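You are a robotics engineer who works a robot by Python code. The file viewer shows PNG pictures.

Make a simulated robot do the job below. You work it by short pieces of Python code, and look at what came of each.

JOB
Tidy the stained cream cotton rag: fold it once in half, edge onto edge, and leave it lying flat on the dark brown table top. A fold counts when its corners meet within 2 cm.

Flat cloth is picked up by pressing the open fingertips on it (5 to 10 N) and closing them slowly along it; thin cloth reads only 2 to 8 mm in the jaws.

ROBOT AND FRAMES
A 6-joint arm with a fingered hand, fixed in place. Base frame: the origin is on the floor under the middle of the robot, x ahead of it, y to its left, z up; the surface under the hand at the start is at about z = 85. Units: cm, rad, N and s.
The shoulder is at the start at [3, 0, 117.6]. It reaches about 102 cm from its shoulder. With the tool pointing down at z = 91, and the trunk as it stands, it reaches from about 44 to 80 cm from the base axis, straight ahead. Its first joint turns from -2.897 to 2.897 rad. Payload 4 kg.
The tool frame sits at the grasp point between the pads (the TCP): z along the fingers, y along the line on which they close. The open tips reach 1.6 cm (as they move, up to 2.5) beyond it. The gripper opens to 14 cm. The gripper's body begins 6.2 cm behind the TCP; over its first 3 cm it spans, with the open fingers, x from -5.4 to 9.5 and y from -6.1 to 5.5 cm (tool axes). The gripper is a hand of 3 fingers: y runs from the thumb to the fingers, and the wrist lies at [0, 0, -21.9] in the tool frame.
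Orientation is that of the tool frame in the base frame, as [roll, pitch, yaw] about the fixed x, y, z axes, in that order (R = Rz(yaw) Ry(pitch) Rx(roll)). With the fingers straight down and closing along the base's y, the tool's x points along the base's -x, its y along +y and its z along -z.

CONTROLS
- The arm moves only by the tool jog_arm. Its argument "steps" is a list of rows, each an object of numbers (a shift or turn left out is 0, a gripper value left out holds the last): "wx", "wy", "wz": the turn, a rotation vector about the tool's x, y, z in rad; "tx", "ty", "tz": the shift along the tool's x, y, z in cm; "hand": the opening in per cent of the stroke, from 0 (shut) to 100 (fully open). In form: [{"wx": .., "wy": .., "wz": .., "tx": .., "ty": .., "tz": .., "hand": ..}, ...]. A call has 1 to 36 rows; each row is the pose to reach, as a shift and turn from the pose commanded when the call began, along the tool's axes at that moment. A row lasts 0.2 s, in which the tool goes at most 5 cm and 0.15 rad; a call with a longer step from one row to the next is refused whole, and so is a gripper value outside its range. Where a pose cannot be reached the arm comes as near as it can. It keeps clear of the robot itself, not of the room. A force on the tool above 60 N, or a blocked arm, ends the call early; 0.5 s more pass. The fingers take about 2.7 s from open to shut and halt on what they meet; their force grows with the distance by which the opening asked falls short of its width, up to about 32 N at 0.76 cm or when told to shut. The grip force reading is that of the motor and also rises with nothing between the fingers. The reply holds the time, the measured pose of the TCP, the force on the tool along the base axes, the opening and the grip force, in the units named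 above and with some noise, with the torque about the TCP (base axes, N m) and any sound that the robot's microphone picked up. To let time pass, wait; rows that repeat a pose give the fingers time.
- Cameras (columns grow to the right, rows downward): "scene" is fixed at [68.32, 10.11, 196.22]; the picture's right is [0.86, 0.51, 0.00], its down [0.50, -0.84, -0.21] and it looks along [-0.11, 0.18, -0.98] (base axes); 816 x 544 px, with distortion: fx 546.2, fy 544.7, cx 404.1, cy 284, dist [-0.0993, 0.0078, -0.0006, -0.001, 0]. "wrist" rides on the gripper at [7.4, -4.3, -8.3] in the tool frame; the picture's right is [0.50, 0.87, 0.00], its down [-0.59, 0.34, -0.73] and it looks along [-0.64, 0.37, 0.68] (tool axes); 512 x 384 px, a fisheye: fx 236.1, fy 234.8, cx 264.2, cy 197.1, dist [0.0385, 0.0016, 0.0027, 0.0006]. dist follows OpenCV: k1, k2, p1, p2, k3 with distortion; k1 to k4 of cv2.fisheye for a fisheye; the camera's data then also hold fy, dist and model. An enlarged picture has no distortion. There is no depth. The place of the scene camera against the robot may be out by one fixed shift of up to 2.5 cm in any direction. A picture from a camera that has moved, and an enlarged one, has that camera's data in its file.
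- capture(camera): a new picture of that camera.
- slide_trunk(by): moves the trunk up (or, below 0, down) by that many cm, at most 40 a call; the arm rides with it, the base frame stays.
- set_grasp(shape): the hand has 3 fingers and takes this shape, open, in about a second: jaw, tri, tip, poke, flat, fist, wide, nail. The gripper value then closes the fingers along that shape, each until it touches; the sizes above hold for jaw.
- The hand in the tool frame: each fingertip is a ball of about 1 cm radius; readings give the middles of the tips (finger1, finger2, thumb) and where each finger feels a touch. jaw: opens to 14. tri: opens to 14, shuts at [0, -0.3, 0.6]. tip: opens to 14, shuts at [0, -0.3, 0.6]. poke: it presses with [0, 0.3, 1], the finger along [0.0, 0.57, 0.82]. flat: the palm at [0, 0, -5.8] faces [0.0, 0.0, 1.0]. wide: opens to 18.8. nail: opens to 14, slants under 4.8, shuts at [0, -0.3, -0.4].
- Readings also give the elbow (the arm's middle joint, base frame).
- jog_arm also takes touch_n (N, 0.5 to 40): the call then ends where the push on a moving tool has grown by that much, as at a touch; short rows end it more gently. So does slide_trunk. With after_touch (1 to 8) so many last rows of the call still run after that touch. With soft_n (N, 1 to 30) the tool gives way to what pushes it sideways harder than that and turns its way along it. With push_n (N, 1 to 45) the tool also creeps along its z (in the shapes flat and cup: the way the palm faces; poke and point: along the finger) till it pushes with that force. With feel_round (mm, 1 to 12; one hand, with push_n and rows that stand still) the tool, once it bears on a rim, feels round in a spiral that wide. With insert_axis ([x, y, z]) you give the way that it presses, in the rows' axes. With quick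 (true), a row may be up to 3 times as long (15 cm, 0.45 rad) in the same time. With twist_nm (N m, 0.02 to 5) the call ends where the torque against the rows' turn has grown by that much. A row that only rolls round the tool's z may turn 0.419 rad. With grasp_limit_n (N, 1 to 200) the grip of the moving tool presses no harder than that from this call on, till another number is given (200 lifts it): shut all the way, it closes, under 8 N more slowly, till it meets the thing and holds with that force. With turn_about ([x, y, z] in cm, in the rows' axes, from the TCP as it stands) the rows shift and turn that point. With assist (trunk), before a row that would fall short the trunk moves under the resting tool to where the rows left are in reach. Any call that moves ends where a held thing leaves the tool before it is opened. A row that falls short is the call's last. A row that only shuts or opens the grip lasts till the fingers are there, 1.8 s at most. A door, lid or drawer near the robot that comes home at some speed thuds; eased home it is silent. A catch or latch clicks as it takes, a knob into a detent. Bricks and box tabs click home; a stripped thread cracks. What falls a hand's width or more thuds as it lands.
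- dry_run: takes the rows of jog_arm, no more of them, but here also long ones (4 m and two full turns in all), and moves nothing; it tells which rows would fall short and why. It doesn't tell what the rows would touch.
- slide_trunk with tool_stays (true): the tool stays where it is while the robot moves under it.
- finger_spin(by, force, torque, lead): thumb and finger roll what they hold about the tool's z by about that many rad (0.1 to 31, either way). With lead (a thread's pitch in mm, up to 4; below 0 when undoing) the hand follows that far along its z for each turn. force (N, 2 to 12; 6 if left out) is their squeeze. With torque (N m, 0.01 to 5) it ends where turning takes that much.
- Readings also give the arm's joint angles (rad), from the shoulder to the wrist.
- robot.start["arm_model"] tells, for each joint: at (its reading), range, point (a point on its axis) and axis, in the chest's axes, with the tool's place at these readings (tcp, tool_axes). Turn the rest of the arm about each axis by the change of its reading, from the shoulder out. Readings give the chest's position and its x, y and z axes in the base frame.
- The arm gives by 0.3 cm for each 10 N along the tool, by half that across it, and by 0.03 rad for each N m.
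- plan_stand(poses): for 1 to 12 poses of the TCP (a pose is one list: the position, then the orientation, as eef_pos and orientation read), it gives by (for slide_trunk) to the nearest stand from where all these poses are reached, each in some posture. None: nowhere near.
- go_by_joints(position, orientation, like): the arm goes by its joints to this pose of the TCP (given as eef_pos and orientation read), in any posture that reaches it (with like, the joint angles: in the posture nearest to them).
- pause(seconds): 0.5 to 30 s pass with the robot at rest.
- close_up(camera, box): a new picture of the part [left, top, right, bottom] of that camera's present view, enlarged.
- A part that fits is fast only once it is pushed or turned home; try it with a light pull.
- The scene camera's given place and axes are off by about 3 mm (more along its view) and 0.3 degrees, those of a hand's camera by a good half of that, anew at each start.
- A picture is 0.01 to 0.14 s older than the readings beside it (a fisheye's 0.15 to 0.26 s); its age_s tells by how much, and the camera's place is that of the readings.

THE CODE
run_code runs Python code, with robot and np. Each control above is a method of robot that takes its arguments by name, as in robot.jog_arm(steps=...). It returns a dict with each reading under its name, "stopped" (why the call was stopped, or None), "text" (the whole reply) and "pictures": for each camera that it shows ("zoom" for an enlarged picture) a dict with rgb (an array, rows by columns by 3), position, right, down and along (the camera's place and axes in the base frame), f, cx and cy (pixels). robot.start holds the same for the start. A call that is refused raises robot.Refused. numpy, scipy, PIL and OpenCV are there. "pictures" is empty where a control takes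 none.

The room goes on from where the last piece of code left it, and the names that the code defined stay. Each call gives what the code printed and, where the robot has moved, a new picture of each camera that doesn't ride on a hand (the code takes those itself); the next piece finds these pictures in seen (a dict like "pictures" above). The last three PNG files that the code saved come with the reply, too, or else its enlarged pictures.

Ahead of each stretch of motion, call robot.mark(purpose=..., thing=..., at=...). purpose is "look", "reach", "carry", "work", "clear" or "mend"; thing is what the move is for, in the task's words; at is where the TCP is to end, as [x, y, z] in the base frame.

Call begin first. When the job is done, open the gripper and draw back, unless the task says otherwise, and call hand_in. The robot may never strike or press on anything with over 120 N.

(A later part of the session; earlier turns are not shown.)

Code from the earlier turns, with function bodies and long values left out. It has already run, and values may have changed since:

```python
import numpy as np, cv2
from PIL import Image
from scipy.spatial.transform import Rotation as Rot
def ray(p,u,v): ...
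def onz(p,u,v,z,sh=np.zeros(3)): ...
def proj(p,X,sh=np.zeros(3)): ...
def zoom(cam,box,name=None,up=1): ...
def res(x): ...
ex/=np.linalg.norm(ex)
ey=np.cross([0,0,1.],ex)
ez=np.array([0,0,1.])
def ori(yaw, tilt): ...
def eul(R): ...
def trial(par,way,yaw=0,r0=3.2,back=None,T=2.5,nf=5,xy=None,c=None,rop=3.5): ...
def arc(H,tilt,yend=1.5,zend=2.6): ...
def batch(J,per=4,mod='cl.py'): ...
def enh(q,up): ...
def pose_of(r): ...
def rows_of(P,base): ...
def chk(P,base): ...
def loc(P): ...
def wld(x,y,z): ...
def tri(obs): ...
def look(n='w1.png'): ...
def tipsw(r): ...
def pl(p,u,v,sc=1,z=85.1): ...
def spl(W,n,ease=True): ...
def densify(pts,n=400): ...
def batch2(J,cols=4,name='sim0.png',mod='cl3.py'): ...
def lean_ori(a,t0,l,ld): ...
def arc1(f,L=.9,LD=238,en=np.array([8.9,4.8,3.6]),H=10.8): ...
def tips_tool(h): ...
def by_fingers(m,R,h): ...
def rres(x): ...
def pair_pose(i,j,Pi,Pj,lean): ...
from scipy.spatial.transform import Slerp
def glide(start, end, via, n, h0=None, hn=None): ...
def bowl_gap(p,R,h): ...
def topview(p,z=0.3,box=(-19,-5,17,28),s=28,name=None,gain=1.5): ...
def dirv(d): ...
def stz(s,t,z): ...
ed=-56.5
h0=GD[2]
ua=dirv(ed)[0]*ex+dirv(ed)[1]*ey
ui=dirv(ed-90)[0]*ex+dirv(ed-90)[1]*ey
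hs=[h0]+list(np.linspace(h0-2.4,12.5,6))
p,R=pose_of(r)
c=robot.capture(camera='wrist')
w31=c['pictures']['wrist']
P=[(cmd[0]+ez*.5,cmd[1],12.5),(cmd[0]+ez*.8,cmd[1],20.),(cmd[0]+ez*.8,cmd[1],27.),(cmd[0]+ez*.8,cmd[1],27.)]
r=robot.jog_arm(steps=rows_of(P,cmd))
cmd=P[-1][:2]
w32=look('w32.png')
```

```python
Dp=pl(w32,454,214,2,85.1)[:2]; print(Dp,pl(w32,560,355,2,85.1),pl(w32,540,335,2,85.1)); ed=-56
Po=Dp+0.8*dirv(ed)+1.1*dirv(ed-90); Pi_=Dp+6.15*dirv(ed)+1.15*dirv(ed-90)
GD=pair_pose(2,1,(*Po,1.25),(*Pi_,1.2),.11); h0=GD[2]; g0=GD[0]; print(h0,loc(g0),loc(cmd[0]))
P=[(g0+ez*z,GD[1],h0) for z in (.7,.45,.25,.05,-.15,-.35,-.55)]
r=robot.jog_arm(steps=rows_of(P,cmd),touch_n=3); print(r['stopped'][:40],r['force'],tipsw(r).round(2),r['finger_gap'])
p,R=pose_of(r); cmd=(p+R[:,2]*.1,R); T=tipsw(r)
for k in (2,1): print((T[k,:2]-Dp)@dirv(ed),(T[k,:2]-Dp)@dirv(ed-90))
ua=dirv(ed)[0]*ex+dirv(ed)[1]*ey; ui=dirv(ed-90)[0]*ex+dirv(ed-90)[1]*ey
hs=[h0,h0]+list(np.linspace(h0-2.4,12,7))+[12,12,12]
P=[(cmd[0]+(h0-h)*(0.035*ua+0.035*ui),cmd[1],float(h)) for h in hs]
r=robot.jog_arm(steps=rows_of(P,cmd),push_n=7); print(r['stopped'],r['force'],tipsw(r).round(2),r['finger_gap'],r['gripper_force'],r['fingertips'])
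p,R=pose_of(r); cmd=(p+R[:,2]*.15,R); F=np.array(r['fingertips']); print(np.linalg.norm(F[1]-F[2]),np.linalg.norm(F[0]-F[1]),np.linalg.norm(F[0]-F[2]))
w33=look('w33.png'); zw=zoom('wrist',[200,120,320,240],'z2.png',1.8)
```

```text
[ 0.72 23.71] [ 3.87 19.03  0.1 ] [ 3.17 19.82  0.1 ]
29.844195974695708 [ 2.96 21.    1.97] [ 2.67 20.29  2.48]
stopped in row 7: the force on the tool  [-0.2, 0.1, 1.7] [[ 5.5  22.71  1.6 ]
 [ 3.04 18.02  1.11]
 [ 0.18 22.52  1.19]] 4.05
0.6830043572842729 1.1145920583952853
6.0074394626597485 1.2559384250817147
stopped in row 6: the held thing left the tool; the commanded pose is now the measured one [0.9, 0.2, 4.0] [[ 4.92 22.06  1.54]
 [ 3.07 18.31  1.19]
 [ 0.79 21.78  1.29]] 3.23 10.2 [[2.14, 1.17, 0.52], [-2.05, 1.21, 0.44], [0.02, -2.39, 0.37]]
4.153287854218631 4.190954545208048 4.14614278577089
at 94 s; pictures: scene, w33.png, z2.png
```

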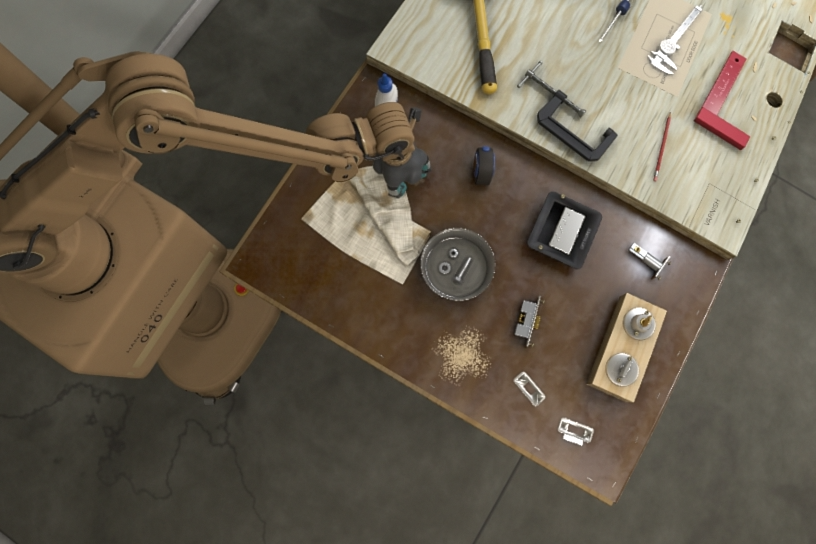

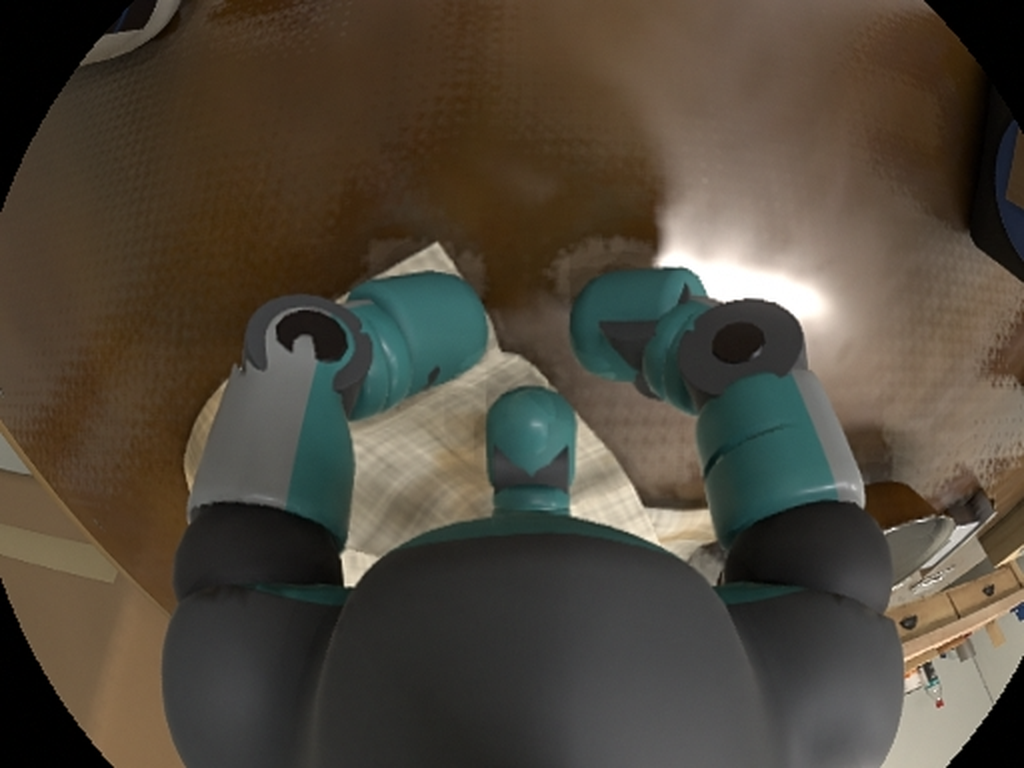

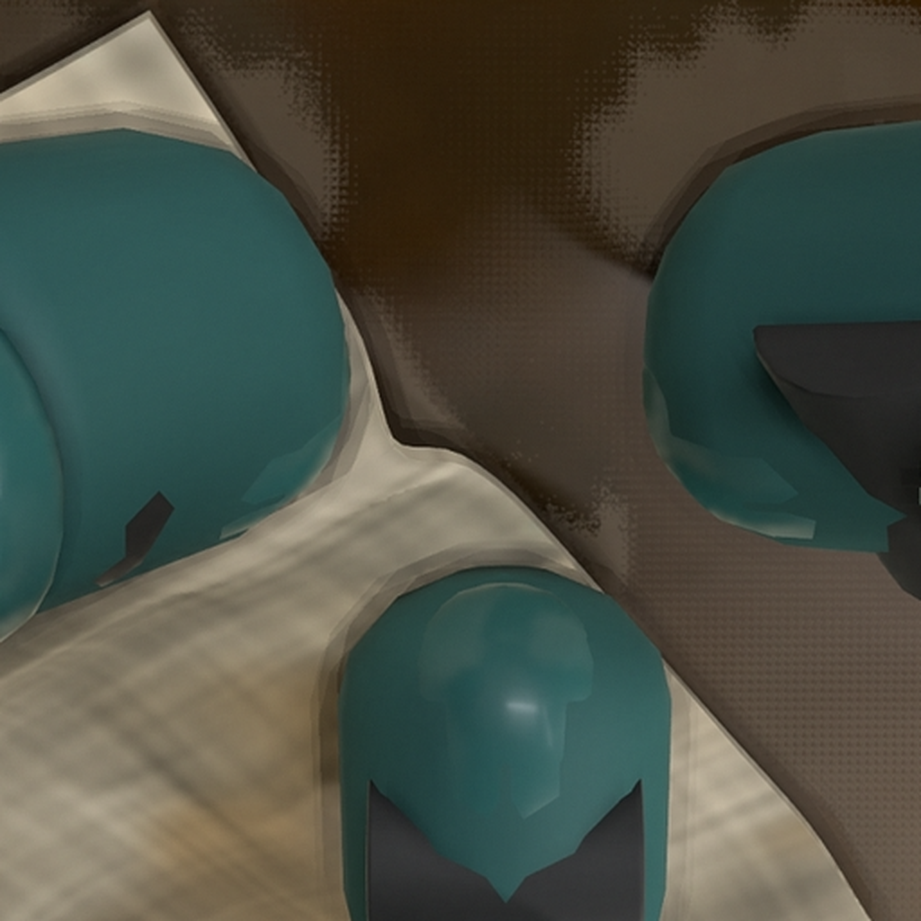

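```python
Dp=pl(w33,438,243,2,85.1)[:2]; print(Dp,pl(w33,520,357,2,85.1),pl(w33,600,445,2,85.1)); ed=-56
Po=Dp+0.8*dirv(ed)+1.1*dirv(ed-90); Pi_=Dp+6.2*dirv(ed)+1.1*dirv(ed-90)
GD=pair_pose(2,1,(*Po,1.17),(*Pi_,1.28),.12); h0=GD[2]; g0=GD[0]; print(h0,loc(g0),loc(cmd[0]))
cmd=pose_of(r)
P=[(cmd[0]+ez*.45,cmd[1],23.5),(cmd[0]*.5+g0*.5+ez*.65,GD[1],h0)]+[(g0+ez*z,GD[1],h0) for z in (.6,.4,.22,.06,-.1,-.26,-.42,-.58)]
r=robot.jog_arm(steps=rows_of(P,cmd),touch_n=3); print(r['stopped'],r['force'],r['wrist_torque'],tipsw(r).round(2),r['finger_gap'],r['gripper_force'])
p,R=pose_of(r); cmd=(p+R[:,2]*.1,R); T=tipsw(r)
for k in (2,1): print((T[k,:2]-Dp)@dirv(ed),(T[k,:2]-Dp)@dirv(ed-90))
w34=look('w34.png')
```

```text
[ 0.78 23.65] [ 2.88 20.08  0.1 ] [ 5.86 16.03  0.1 ]
30.261974752432923 [ 3.04 20.97  1.99] [ 2.88 20.66  1.63]
stopped in row 8: the force on the tool changed by as much as was asked; the commanded pose now lies on the row's line, as far along as the tool got [0.0, 0.0, 2.1] [0.01, 0.04, -0.02] [[ 5.54 22.74  1.97]
 [ 3.19 17.92  1.35]
 [ 0.21 22.43  1.45]] 4.14 0.0
0.6835174830733938 1.1518502012751917
6.094761187922345 1.2078881208312777
at 96 s; pictures: scene, w34.png
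```

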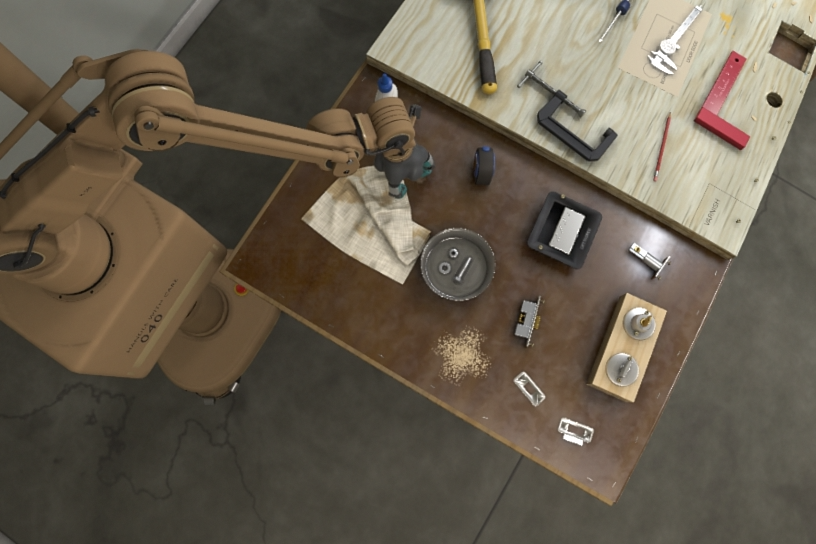

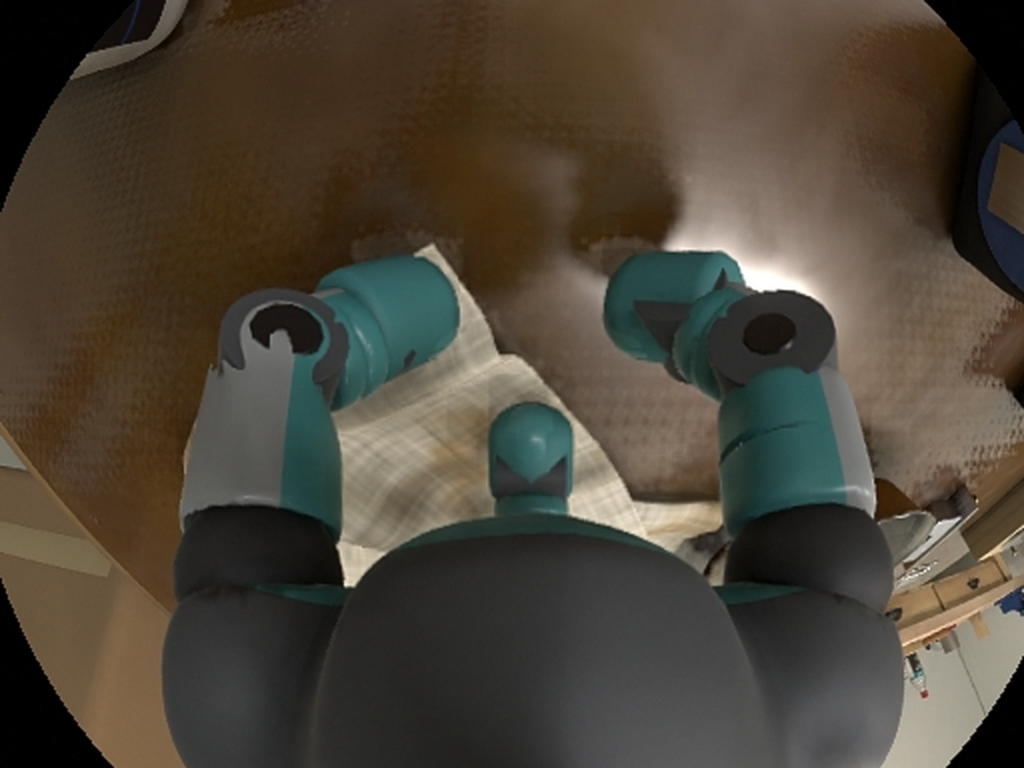

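```python
R=cmd[1]; ua=dirv(ed)[0]*ex+dirv(ed)[1]*ey
hs=[h0,h0]+list(np.linspace(h0-2.4,13,7))+[10.5,8,5,2,0,0,0,0]
P=[]
for h in hs:
    hh=max(h,9); sh=-R@(tips_tool(hh)[1]-tips_tool(h0)[1]); dn=np.clip((15-h)/10,0,1)*.25
    P.append((cmd[0]+sh-ez*dn,R,float(h)))
r=robot.jog_arm(steps=rows_of(P,cmd),push_n=4.5,grasp_limit_n=16); print(r['stopped'],r['force'],r['wrist_torque'],tipsw(r).round(2),r['finger_gap'],r['gripper_force'],r['fingertips'])
p,R=pose_of(r); cmd=(p+R[:,2]*.1,R); F=np.array(r['fingertips']); print(np.linalg.norm(F[1]-F[2]),np.linalg.norm(F[0]-F[1]),np.linalg.norm(F[0]-F[2]))
w35=look('w35.png'); zw=zoom('wrist',[200,120,320,240],'z2.png',1.8)
```

```text
None [0.4, 0.3, 6.8] [-0.01, 0.0, 0.01] [[ 4.01 20.3   1.44]
 [ 3.26 18.76  1.28]
 [ 2.57 20.    1.36]] 0.0 15.9 [[0.9, 0.5, 0.5], [-0.82, 0.49, 0.51], [0.0, -0.66, 0.41]]
1.4159449141827516 1.720058138552299 1.4709520726386704
at 100 s; pictures: scene, w35.png, z2.png
```

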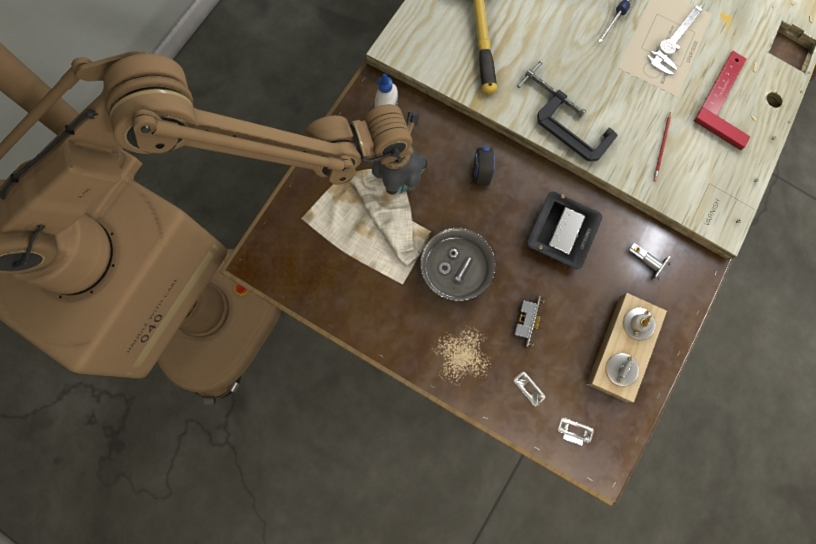

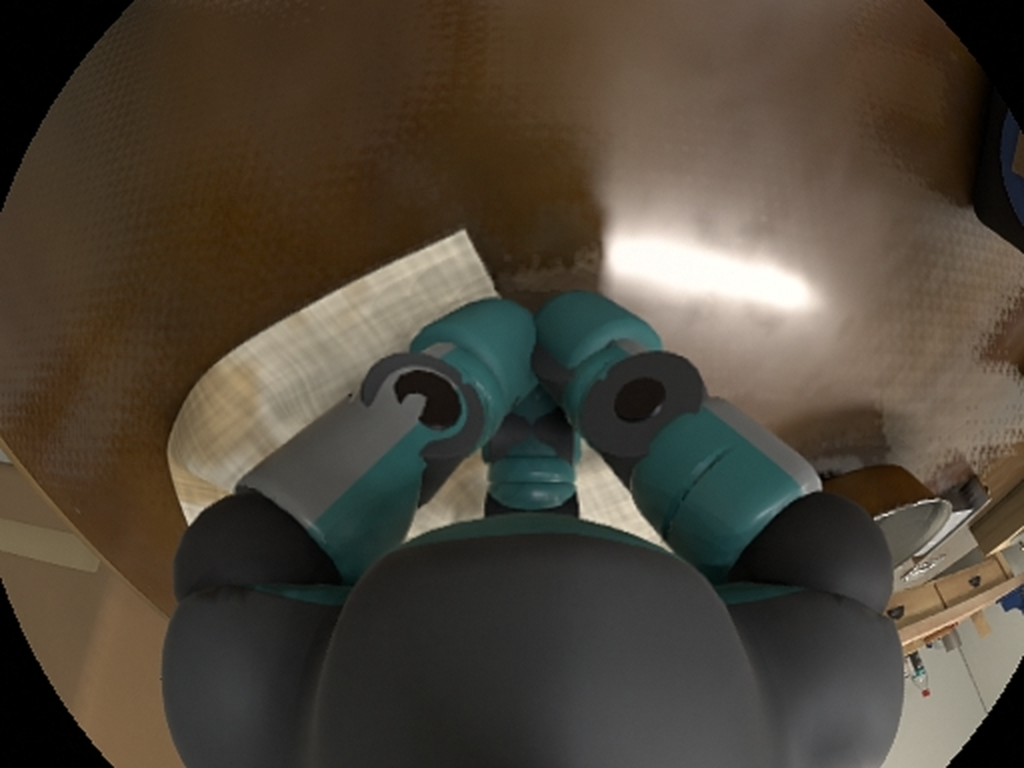

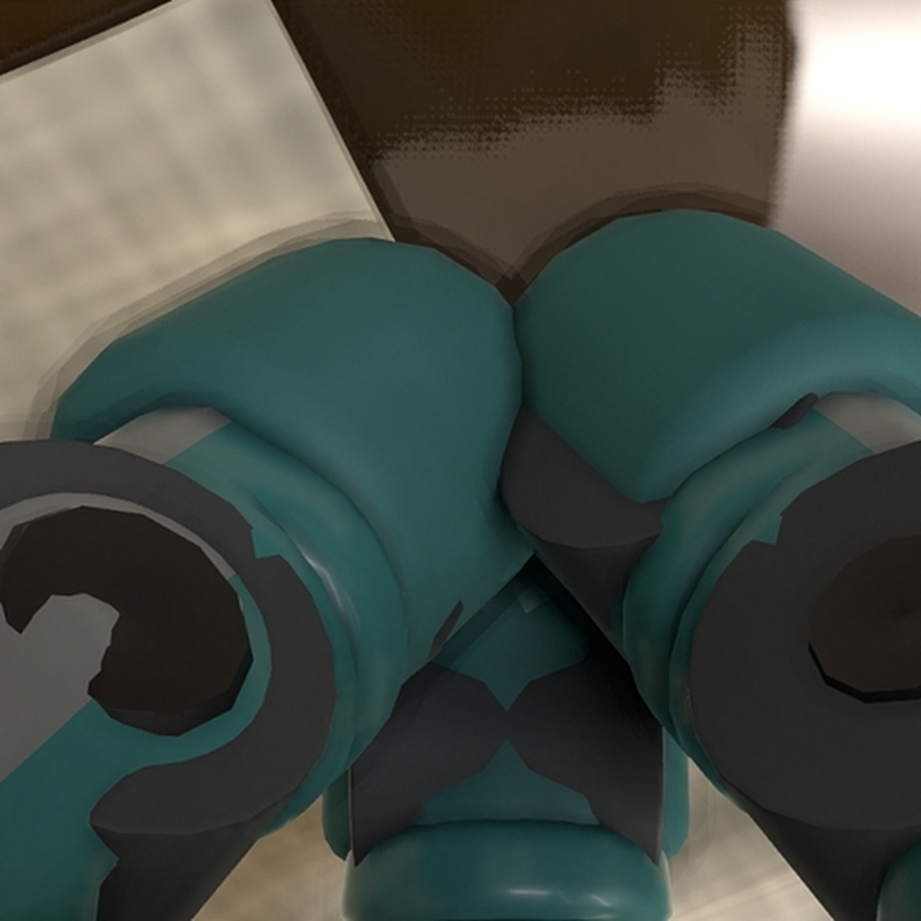

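```python
print(pl(w35,465,231,2,85.1).round(2),pl(w35,497,293,2,85.1).round(2))
a=topview(w34,z=0.15,box=(-10,12,10,28),s=36); b=topview(w35,z=0.15,box=(-10,12,10,28),s=36)
M=Image.new('RGB',(a.width*2,a.height)); M.paste(a,(0,0)); M.paste(b,(a.width,0)); M.save('m1.png')
zs=zoom('scene',[330,150,440,260],'z1.png',1.5)
names=['w12','w13','w14','w15']
M=Image.new('RGB',(1200,900))
for k,n in enumerate(names):
    im=Image.fromarray(globals()[n]['rgb']).crop((162,90,362,240)).resize((600,450),Image.LANCZOS); M.paste(im,(k%2*600,k//2*450))
M.save('m2.png')
```

```text
[ 1.59 22.91  0.1 ] [ 2.4  21.14  0.1 ]
at 100 s; pictures: m1.png, z1.png, m2.png
```

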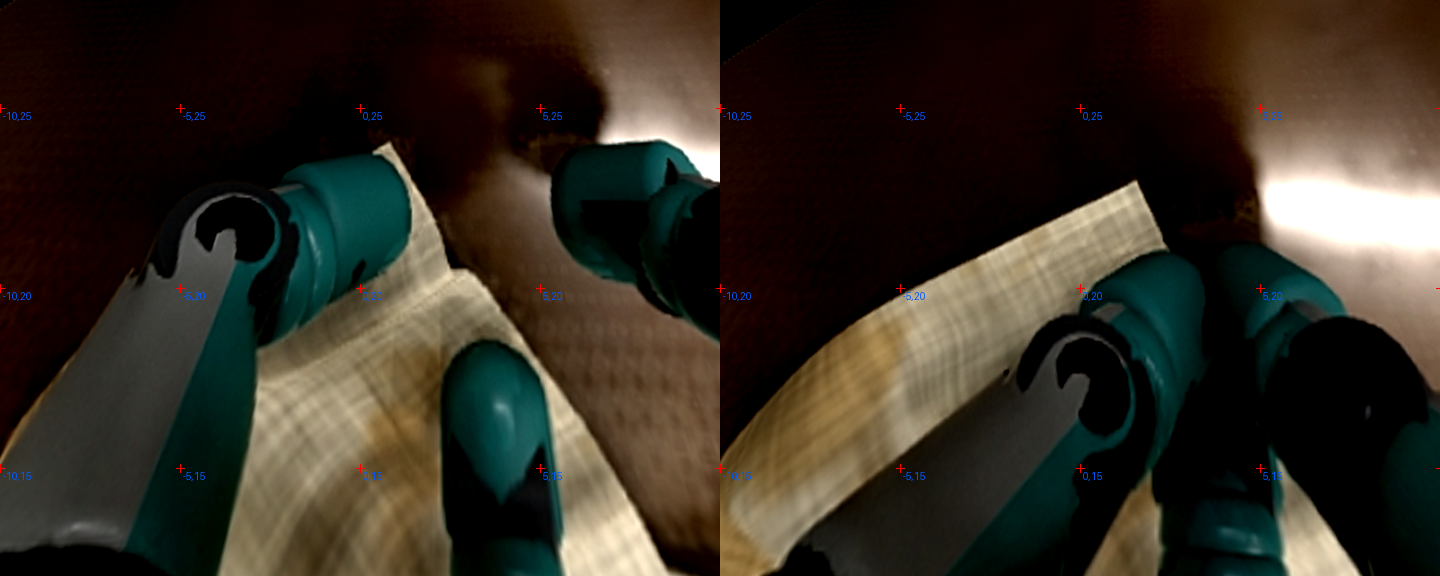

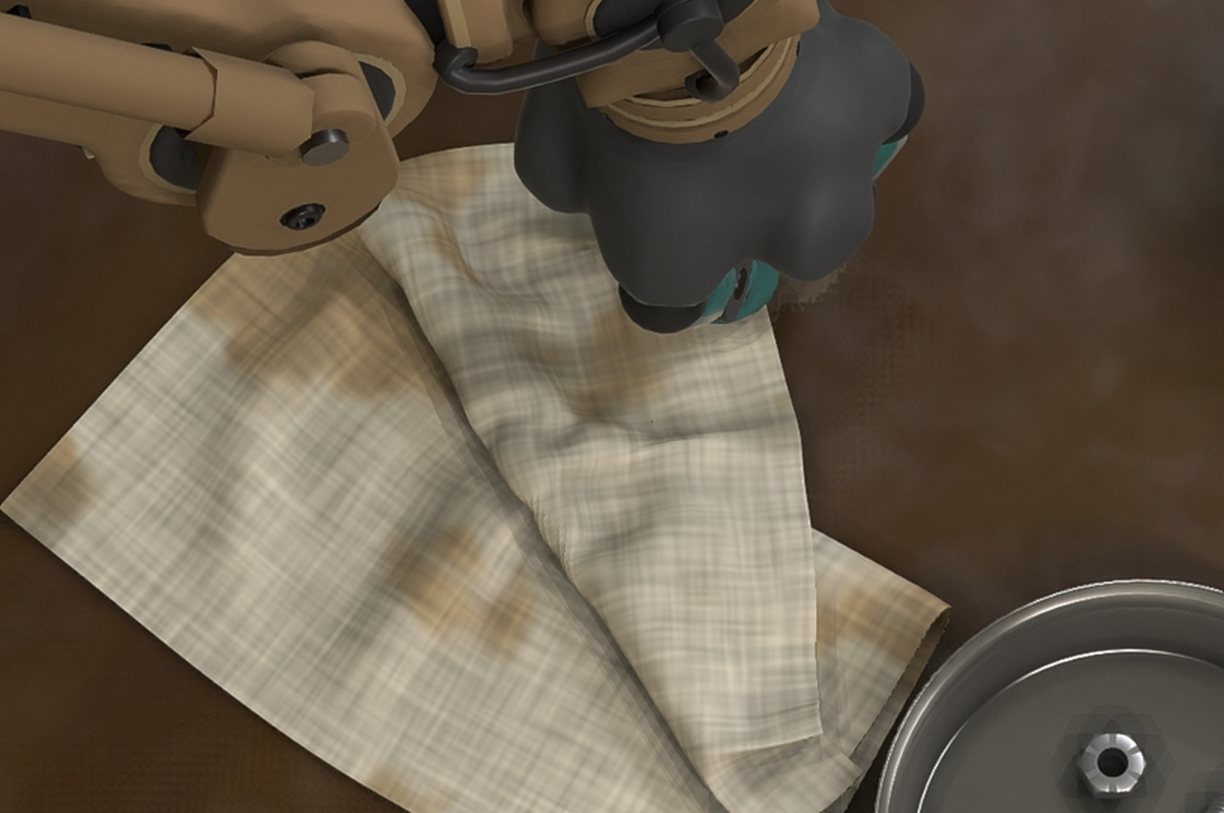

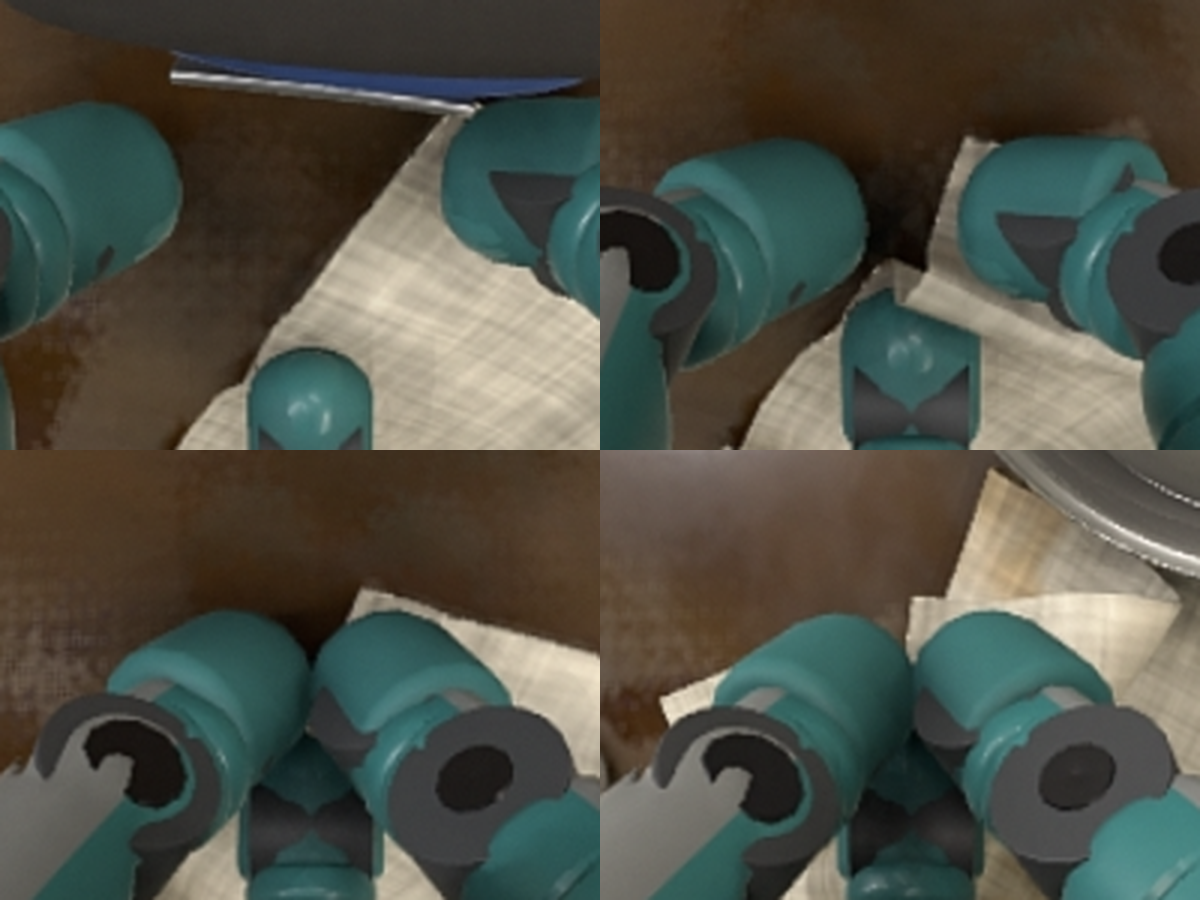

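```python
P=[(cmd[0]+ez*z+ui*s,cmd[1],0.) for z,s in ((.4,0),(1.0,.1),(1.7,.3),(2.3,.5))]
r=robot.jog_arm(steps=rows_of(P,cmd),grasp_limit_n=10); cmd=P[-1][:2] if not r['stopped'] else pose_of(r); print(r['stopped'],r['force'],tipsw(r).round(2),r['finger_gap'],r['gripper_force'],r['fingertips'],r['joint angles'])
w36=look('w36.png'); topview(w36,z=0.15,box=(-10,12,10,28),s=45,name='t1.png')
```

```text
stopped in row 3: the held thing left the tool; the commanded pose is now the measured one [-0.4, 0.3, 0.2] [[ 4.   20.09  1.8 ]
 [ 3.25 18.54  1.73]
 [ 2.42 19.75  1.85]] 0.0 10.6 [[0.9, 0.49, 0.59], [-0.82, 0.49, 0.51], [-0.08, -0.77, 0.36]] [-0.86, 1.051, 0.0, 2.48, -0.035, 1.457, 1.175]
at 101 s; pictures: scene, w36.png, t1.png
```

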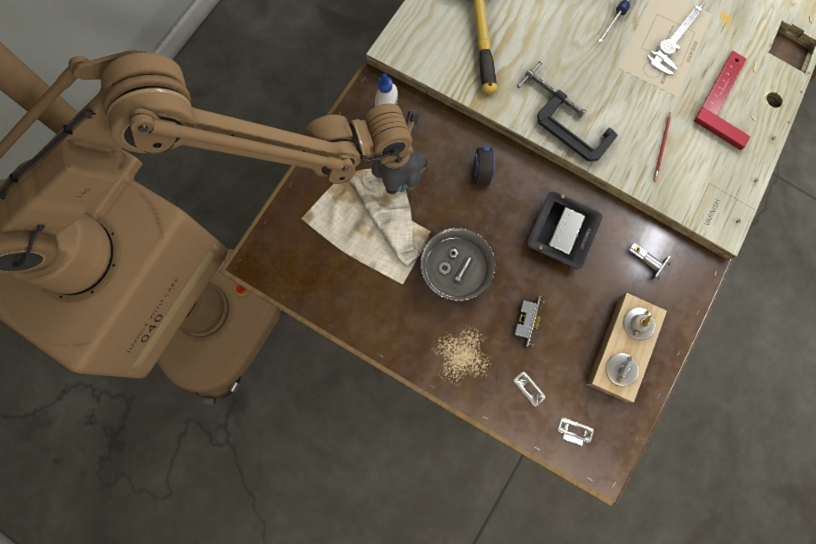

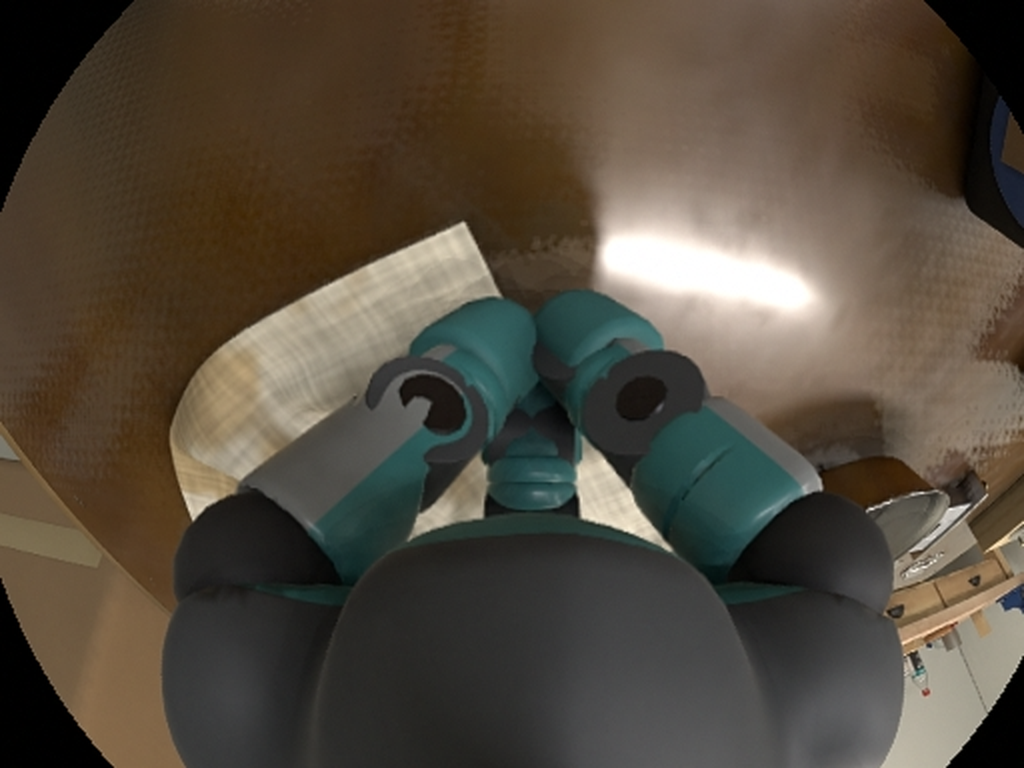

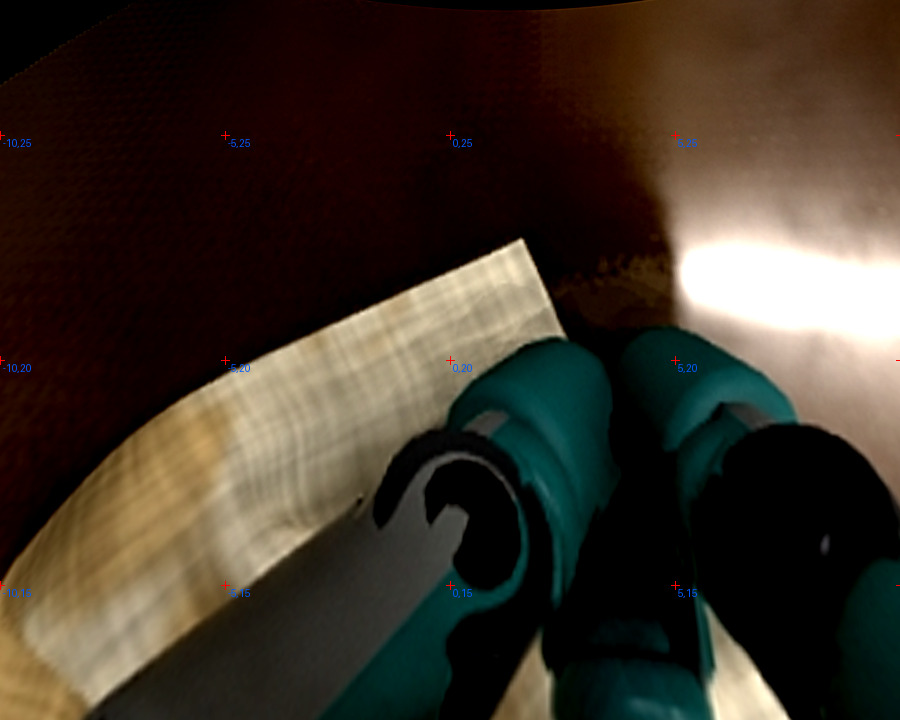

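```python
Dp=pl(w36,465,222,2,85.1)[:2]; print(Dp); ed=-64
Po=Dp+0.7*dirv(ed)+1.1*dirv(ed-90); Pi_=Po+5.0*dirv(ed)
GD=pair_pose(1,0,(*Po,1.2),(*Pi_,1.2),.1); print(loc(tips_tool(GD[2])@GD[1].T+GD[0]).round(2),GD[2])
hov=(GD[0]+ez*2.6,GD[1],GD[2])
def turn_path(start,end,ang,via,n,h0):
    # yaw by ang (rad, about the vertical) while the lean blends over
    Q=spl([loc(start[0])]+[np.array(v,float) for v in via]+[loc(end[0])],n)
    R1=Rot.from_rotvec(-ez*ang).as_matrix()@end[1]; S=Slerp([0,1],Rot.from_matrix([start[1],R1])); out=[]
    f=np.arange(1,n+1)/n; g=np.clip((f-.08)/.92,0,1); g=.65*g+.35*g*g*(3-2*g)
    for q,gk,fk in zip(Q,g,f): out.append((wld(*q),Rot.from_rotvec(ez*ang*gk).as_matrix()@S(gk).as_matrix(),float(h0+(end[2]-h0)*np.clip((fk-.15)/.6,0,1))))
    return out
a0=np.arctan2(-(cmd[1][:,1]@ey),-(cmd[1][:,1]@ex)); a1=np.arctan2(-(GD[1][:,1]@ey),-(GD[1][:,1]@ex)); ang=(a1-a0)%(2*np.pi); print(np.degrees([a0,a1,ang]))
for n in (14,34):
    P=turn_path(cmd,hov,ang,[(3.6,18.6,4.2),(4.2,18.2,4.9),(3.9,19.2,4.9)],n,0); print(chk(P,cmd))
    try: print(robot.dry_run(steps=rows_of(P,cmd))['text'][:400])
    except Exception as e: print(e)
cam=np.array([loc(p+R@np.array([7.4,-4.3,-8.3])*[1.2,1.2,1]) for p,R,h in P]); print(np.min(np.linalg.norm(cam[:,:2]-[-6.1,32.4],axis=1)),cam[:,2].min())
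```

```text
[ 1.63 22.66]
[[ 3.14 17.05  1.2 ]
 [ 0.95 21.54  1.2 ]
 [ 5.92 21.19  1.63]] 26.953590656401843
[153.96  26.   232.04]
(np.float64(0.5589016251083889), 0.36964028929867315)
would fall short: row 11, 12, 13, 14 (row 11: joint 6 at its end (1 is at the shoulder); short by 0.3 cm and 1.222 rad; another posture of the arm reaches the last pose; with assist the robot looks for a place from which the rows are in reach)
fingertips at the last pose, as now bent (base frame): [[46.0, 48.0, 88.9], [45.1, 49.4, 89.0], [46.6, 49.5, 89.3]]
(np.float64(0.25446074714439265), 0.15232056331638394)
would fall short: row 26, 27, 28, 29, 30, 31, 32, 33, 34 (row 26: joint 6 at its end (1 is at the shoulder); short by 0.2 cm and 1.309 rad; another posture of the arm reaches the last pose; with assist the robot looks for a place from which the rows are in reach)
fingertips at the last pose, as now bent (base frame): [[46.0, 48.0, 88.9], [45.1, 49.4, 89.0], [46.6, 49.5, 89.3]]
6.305393070226573 10.939168093109114
at 101 s; pictures: scene
```

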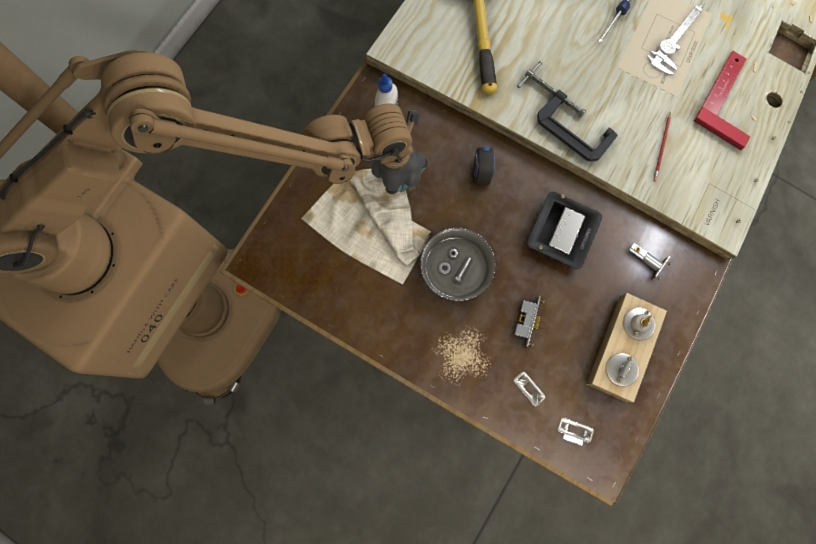

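```python
def rows_of(P,base):
    p0,R0=base; out=[]; prev=np.zeros(3)
    for p,R,h in P:
        t=R0.T@(np.array(p)-p0); w=Rot.from_matrix(R0.T@R).as_rotvec(); n=np.linalg.norm(w)
        if n>1e-6:
            w2=w*(n-2*np.pi)/n
            if np.linalg.norm(w2-prev)<np.linalg.norm(w-prev): w=w2
        prev=w; d=dict(tx=t[0],ty=t[1],tz=t[2],wx=w[0],wy=w[1],wz=w[2])
        if h is not None: d['hand']=h
        out.append({k:round(float(v),4) for k,v in d.items()})
    return out
P=turn_path(cmd,hov,ang,[(3.8,18.2,4.2),(4.4,17.6,4.9),(4.1,18.9,4.9)],14,0); print(chk(P,cmd)); print(rows_of(P,cmd)[-4:])
print(robot.dry_run(steps=rows_of(P,cmd))['text'][:400])
for dy in (0,-3,-6):
    P2=P+[(GD[0],GD[1],None),(wld(-1.5,13,8),Rot.from_rotvec(ez*np.radians(dy/2)).as_matrix()@GD[1],None),(wld(-5.5,6,2),Rot.from_rotvec(ez*np.radians(dy)).as_matrix()@GD[1],None)]
    print(dy,robot.dry_run(steps=rows_of(P2,cmd))['text'][:200])
cam=np.array([loc(p+R@np.array([7.4,-4.3,-8.3])*[1.2,1.2,1]) for p,R,h in P]) ; cam=np.array([loc(p+R@(np.array([7.4,-4.3,-8.3])*[1.25,1.25,1])) for p,R,h in P]); print(np.linalg.norm(cam[:,:2]-[-6.1,32.4],axis=1).round(1))
```

```text
(np.float64(0.6972240552748759), 0.36964028929867315)
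[{'tx': 0.3288, 'ty': 1.103, 'tz': -2.5059, 'wx': 0.164, 'wy': 0.0225, 'wz': -3.2382, 'hand': 26.9536}, {'tx': 0.5046, 'ty': 0.7429, 'tz': -2.4079, 'wx': 0.1236, 'wy': 0.0235, 'wz': -3.5464, 'hand': 26.9536}, {'tx': 0.6097, 'ty': 0.4078, 'tz': -2.2926, 'wx': 0.0706, 'wy': 0.029, 'wz': -3.8184, 'hand': 26.9536}, {'tx': 0.6677, 'ty': 0.1391, 'tz': -2.1959, 'wx': 0.0098, 'wy': 0.0388, 'wz': -4.046, 'hand': 26.9536}]
every row is in reach
fingertips at the last pose, as now bent (base frame): [[46.0, 48.0, 88.9], [45.1, 49.4, 89.0], [46.6, 49.5, 89.3]]
0 every row is in reach
fingertips at the last pose, as now bent (base frame): [[39.3, 33.0, 86.4], [38.3, 34.4, 86.5], [39.8, 34.5, 86.7]]
-3 every row is in reach
fingertips at the last pose, as now bent (base frame): [[39.2, 33.0, 86.4], [38.3, 34.5, 86.5], [39.8, 34.5, 86.7]]
-6 every row is in reach
fingertips at the last pose, as now bent (base frame): [[39.2, 33.0, 86.4], [38.4, 34.5, 86.5], [39.9, 34.4, 86.7]]
[ 8.   6.7  6.1  7.4 10.5 14.2 18.1 21.5 23.8 25.2 26.1 26.4 26.2 25.7]
at 101 s; pictures: scene
```

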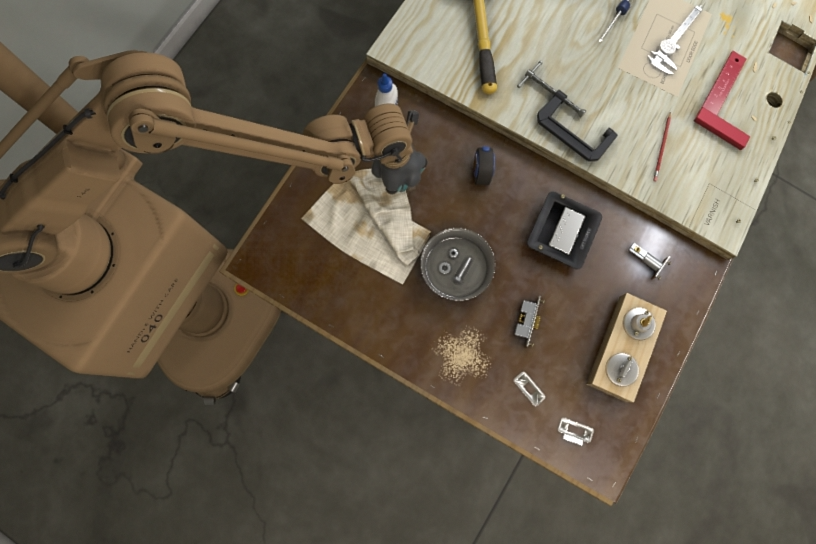

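```python
for dy in (4,8,12,20):
    P2=P+[(GD[0],GD[1],None),(wld(-1.5,13,8),Rot.from_rotvec(ez*np.radians(dy/2)).as_matrix()@GD[1],None),(wld(-5.5,6,2),Rot.from_rotvec(ez*np.radians(dy)).as_matrix()@GD[1],None)]
    print(dy,robot.dry_run(steps=rows_of(P2,cmd))['text'][:110])
via=[(4.0,18.0,3.8),(4.9,16.9,4.8),(4.5,18.4,4.9)]
P=turn_path(cmd,hov,ang,via,14,0)
cam=np.array([loc(p+R@(np.array([7.4,-4.3,-8.3])*[1.25,1.25,1])) for p,R,h in P]); print(np.linalg.norm(cam[:,:2]-[-6.1,32.4],axis=1).round(1))
robot.mark(purpose='mend',thing='stained cream cotton rag, far left corner (pinch with the two fingers)',at=[round(float(v),1) for v in GD[0]])
try: r=robot.jog_arm(steps=rows_of(P,cmd))
except robot.Refused as e:
    print(e); P=turn_path(cmd,hov,ang,via,36,0); print(chk(P,cmd)); r=robot.jog_arm(steps=rows_of(P,cmd))
cmd=P[-1][:2]; print(r['stopped'],r['force'],r['wrist_torque'],tipsw(r).round(2),r['joint angles'],r["joints allow a turn about the tool's z of"])
w37=look('w37.png'); topview(w37,z=0.15,box=(-10,10,14,28),s=45,name='t1.png')
```

```text
4 would fall short: row 17 (row 17: joint 6 at its end (1 is at the shoulder); short by 1.2 cm and 0.017 rad; no
8 would fall short: row 17 (row 17: joint 6 at its end (1 is at the shoulder); short by 6.8 cm and 0.052 rad; no
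12 would fall short: row 17 (row 17: joint 6 at its end (1 is at the shoulder); short by 9.8 cm and 0.105 rad; no
20 would fall short: row 16, 17 (row 16: joint 6 at its end (1 is at the shoulder); short by 3.3 cm and 0.07 rad;
[ 8.1  6.9  6.4  7.9 11.  14.9 18.9 22.1 24.1 25.5 26.3 26.5 26.2 25.7]
row 2 steps farther than a row can; nothing moved
(np.float64(0.33513788325387794), 0.14386501852115754)
None [0.2, 0.1, 0.3] [-0.01, -0.01, -0.02] [[ 3.05 16.9   4.02]
 [ 0.79 21.54  4.  ]
 [ 5.85 21.18  4.43]] [-0.86, 1.012, 0.0, 2.426, -0.023, 1.471, -2.875] [5.76, 0.0]
at 109 s; pictures: scene, w37.png, t1.png
```

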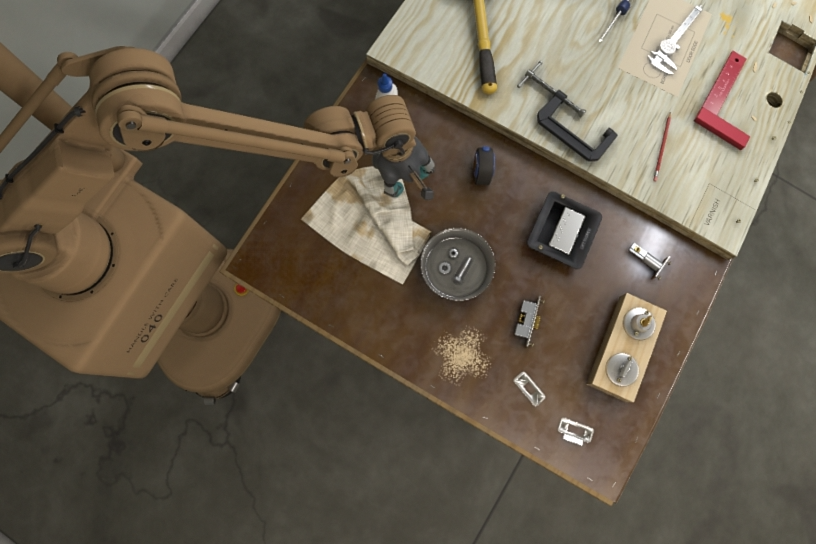

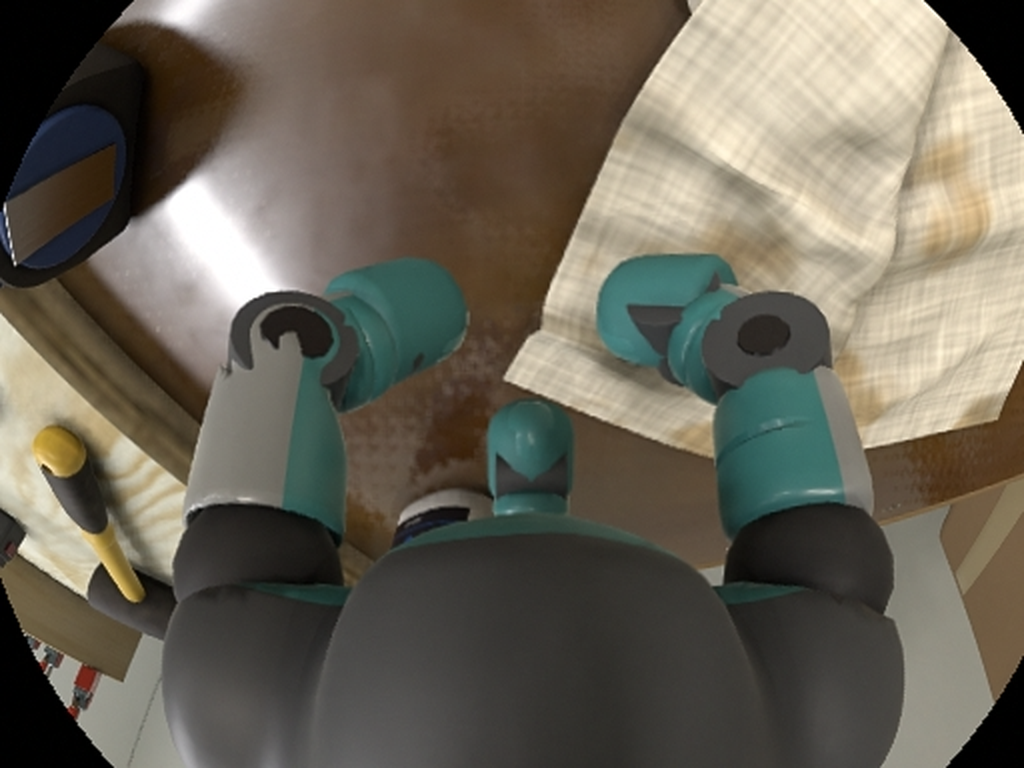

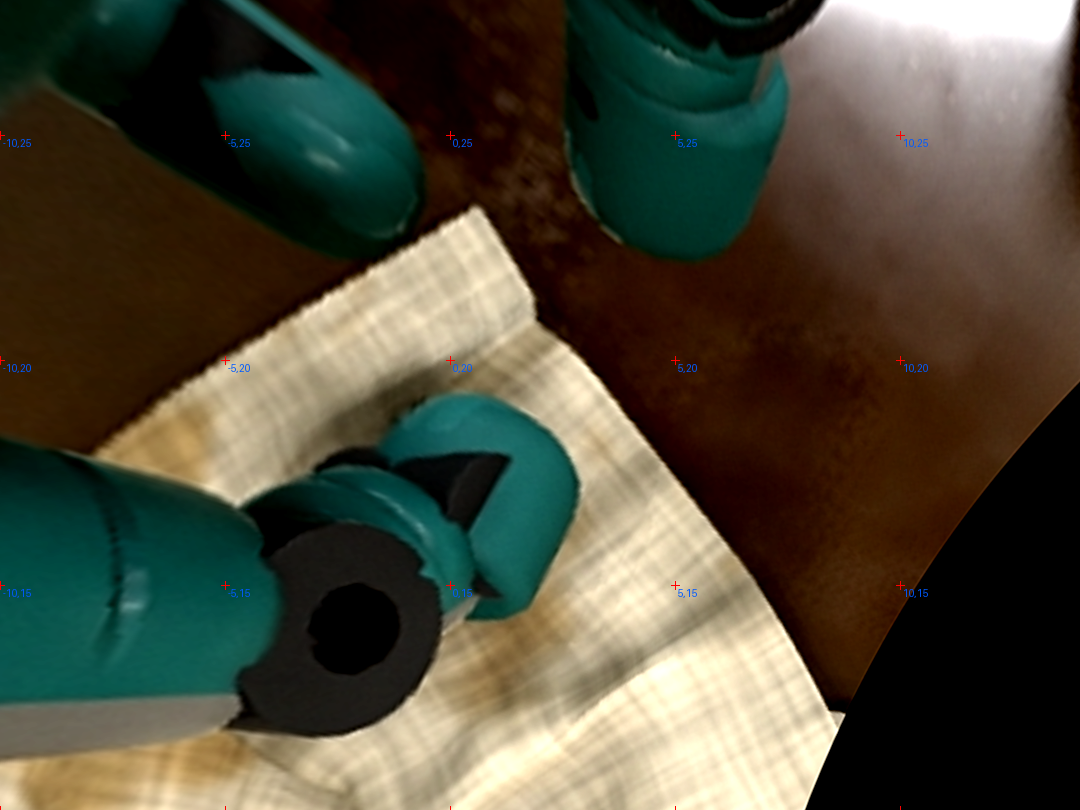

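```python
Dp=pl(w37,504,379,2,85.1)[:2]; print(Dp); Dp=Dp*.6+np.array([.75,23.6])*.4; ee=-55.6; ed=-64
Po=Dp+0.85*dirv(ee)+0.8*dirv(ee-90); Pi_=Po+5.5*dirv(ed)
GD=pair_pose(1,0,(*Po,1.18),(*Pi_,1.23),.125); h0=GD[2]; g0=GD[0]+.08*ex+.05*ey; print(h0,loc(g0))
P=[(g0+ez*z,GD[1],h0) for z in (1.7,1.0,.6,.35,.15,-.05,-.25,-.45,-.65)]
print(robot.dry_run(steps=rows_of(P,cmd))['text'][:60])
r=robot.jog_arm(steps=rows_of(P,cmd),touch_n=4); print(r['stopped'],r['force'],r['wrist_torque'],tipsw(r).round(2),r['finger_gap'],r['joint angles'])
p,R=pose_of(r); R=GD[1]; cmd=(p+R[:,2]*.15,pose_of(r)[1]); T=tipsw(r)
for k in (1,0): print((T[k,:2]-Dp)@dirv(ee),(T[k,:2]-Dp)@dirv(ee-90))
w38=look('w38.png')
```

```text
[ 0.52 23.42]
31.079395625746404 [ 3.06 20.58  1.98]
every row is in reach
fingertips at the last pose, as now be
stopped in row 9: the force on the tool changed by as much as was asked; the commanded pose now lies on the row's line, as far along as the tool got [-0.6, 0.7, 2.0] [-0.01, 0.01, 0.02] [[ 2.91 17.47  1.25]
 [ 0.54 22.35  1.17]
 [ 5.9  22.03  1.75]] 4.36 [-0.876, 1.07, 0.0, 2.47, -0.04, 1.452, -2.859]
0.9061588129221899 0.70606576771258
6.266917846925424 1.502191549249803
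at 111 s; pictures: scene, w38.png
```

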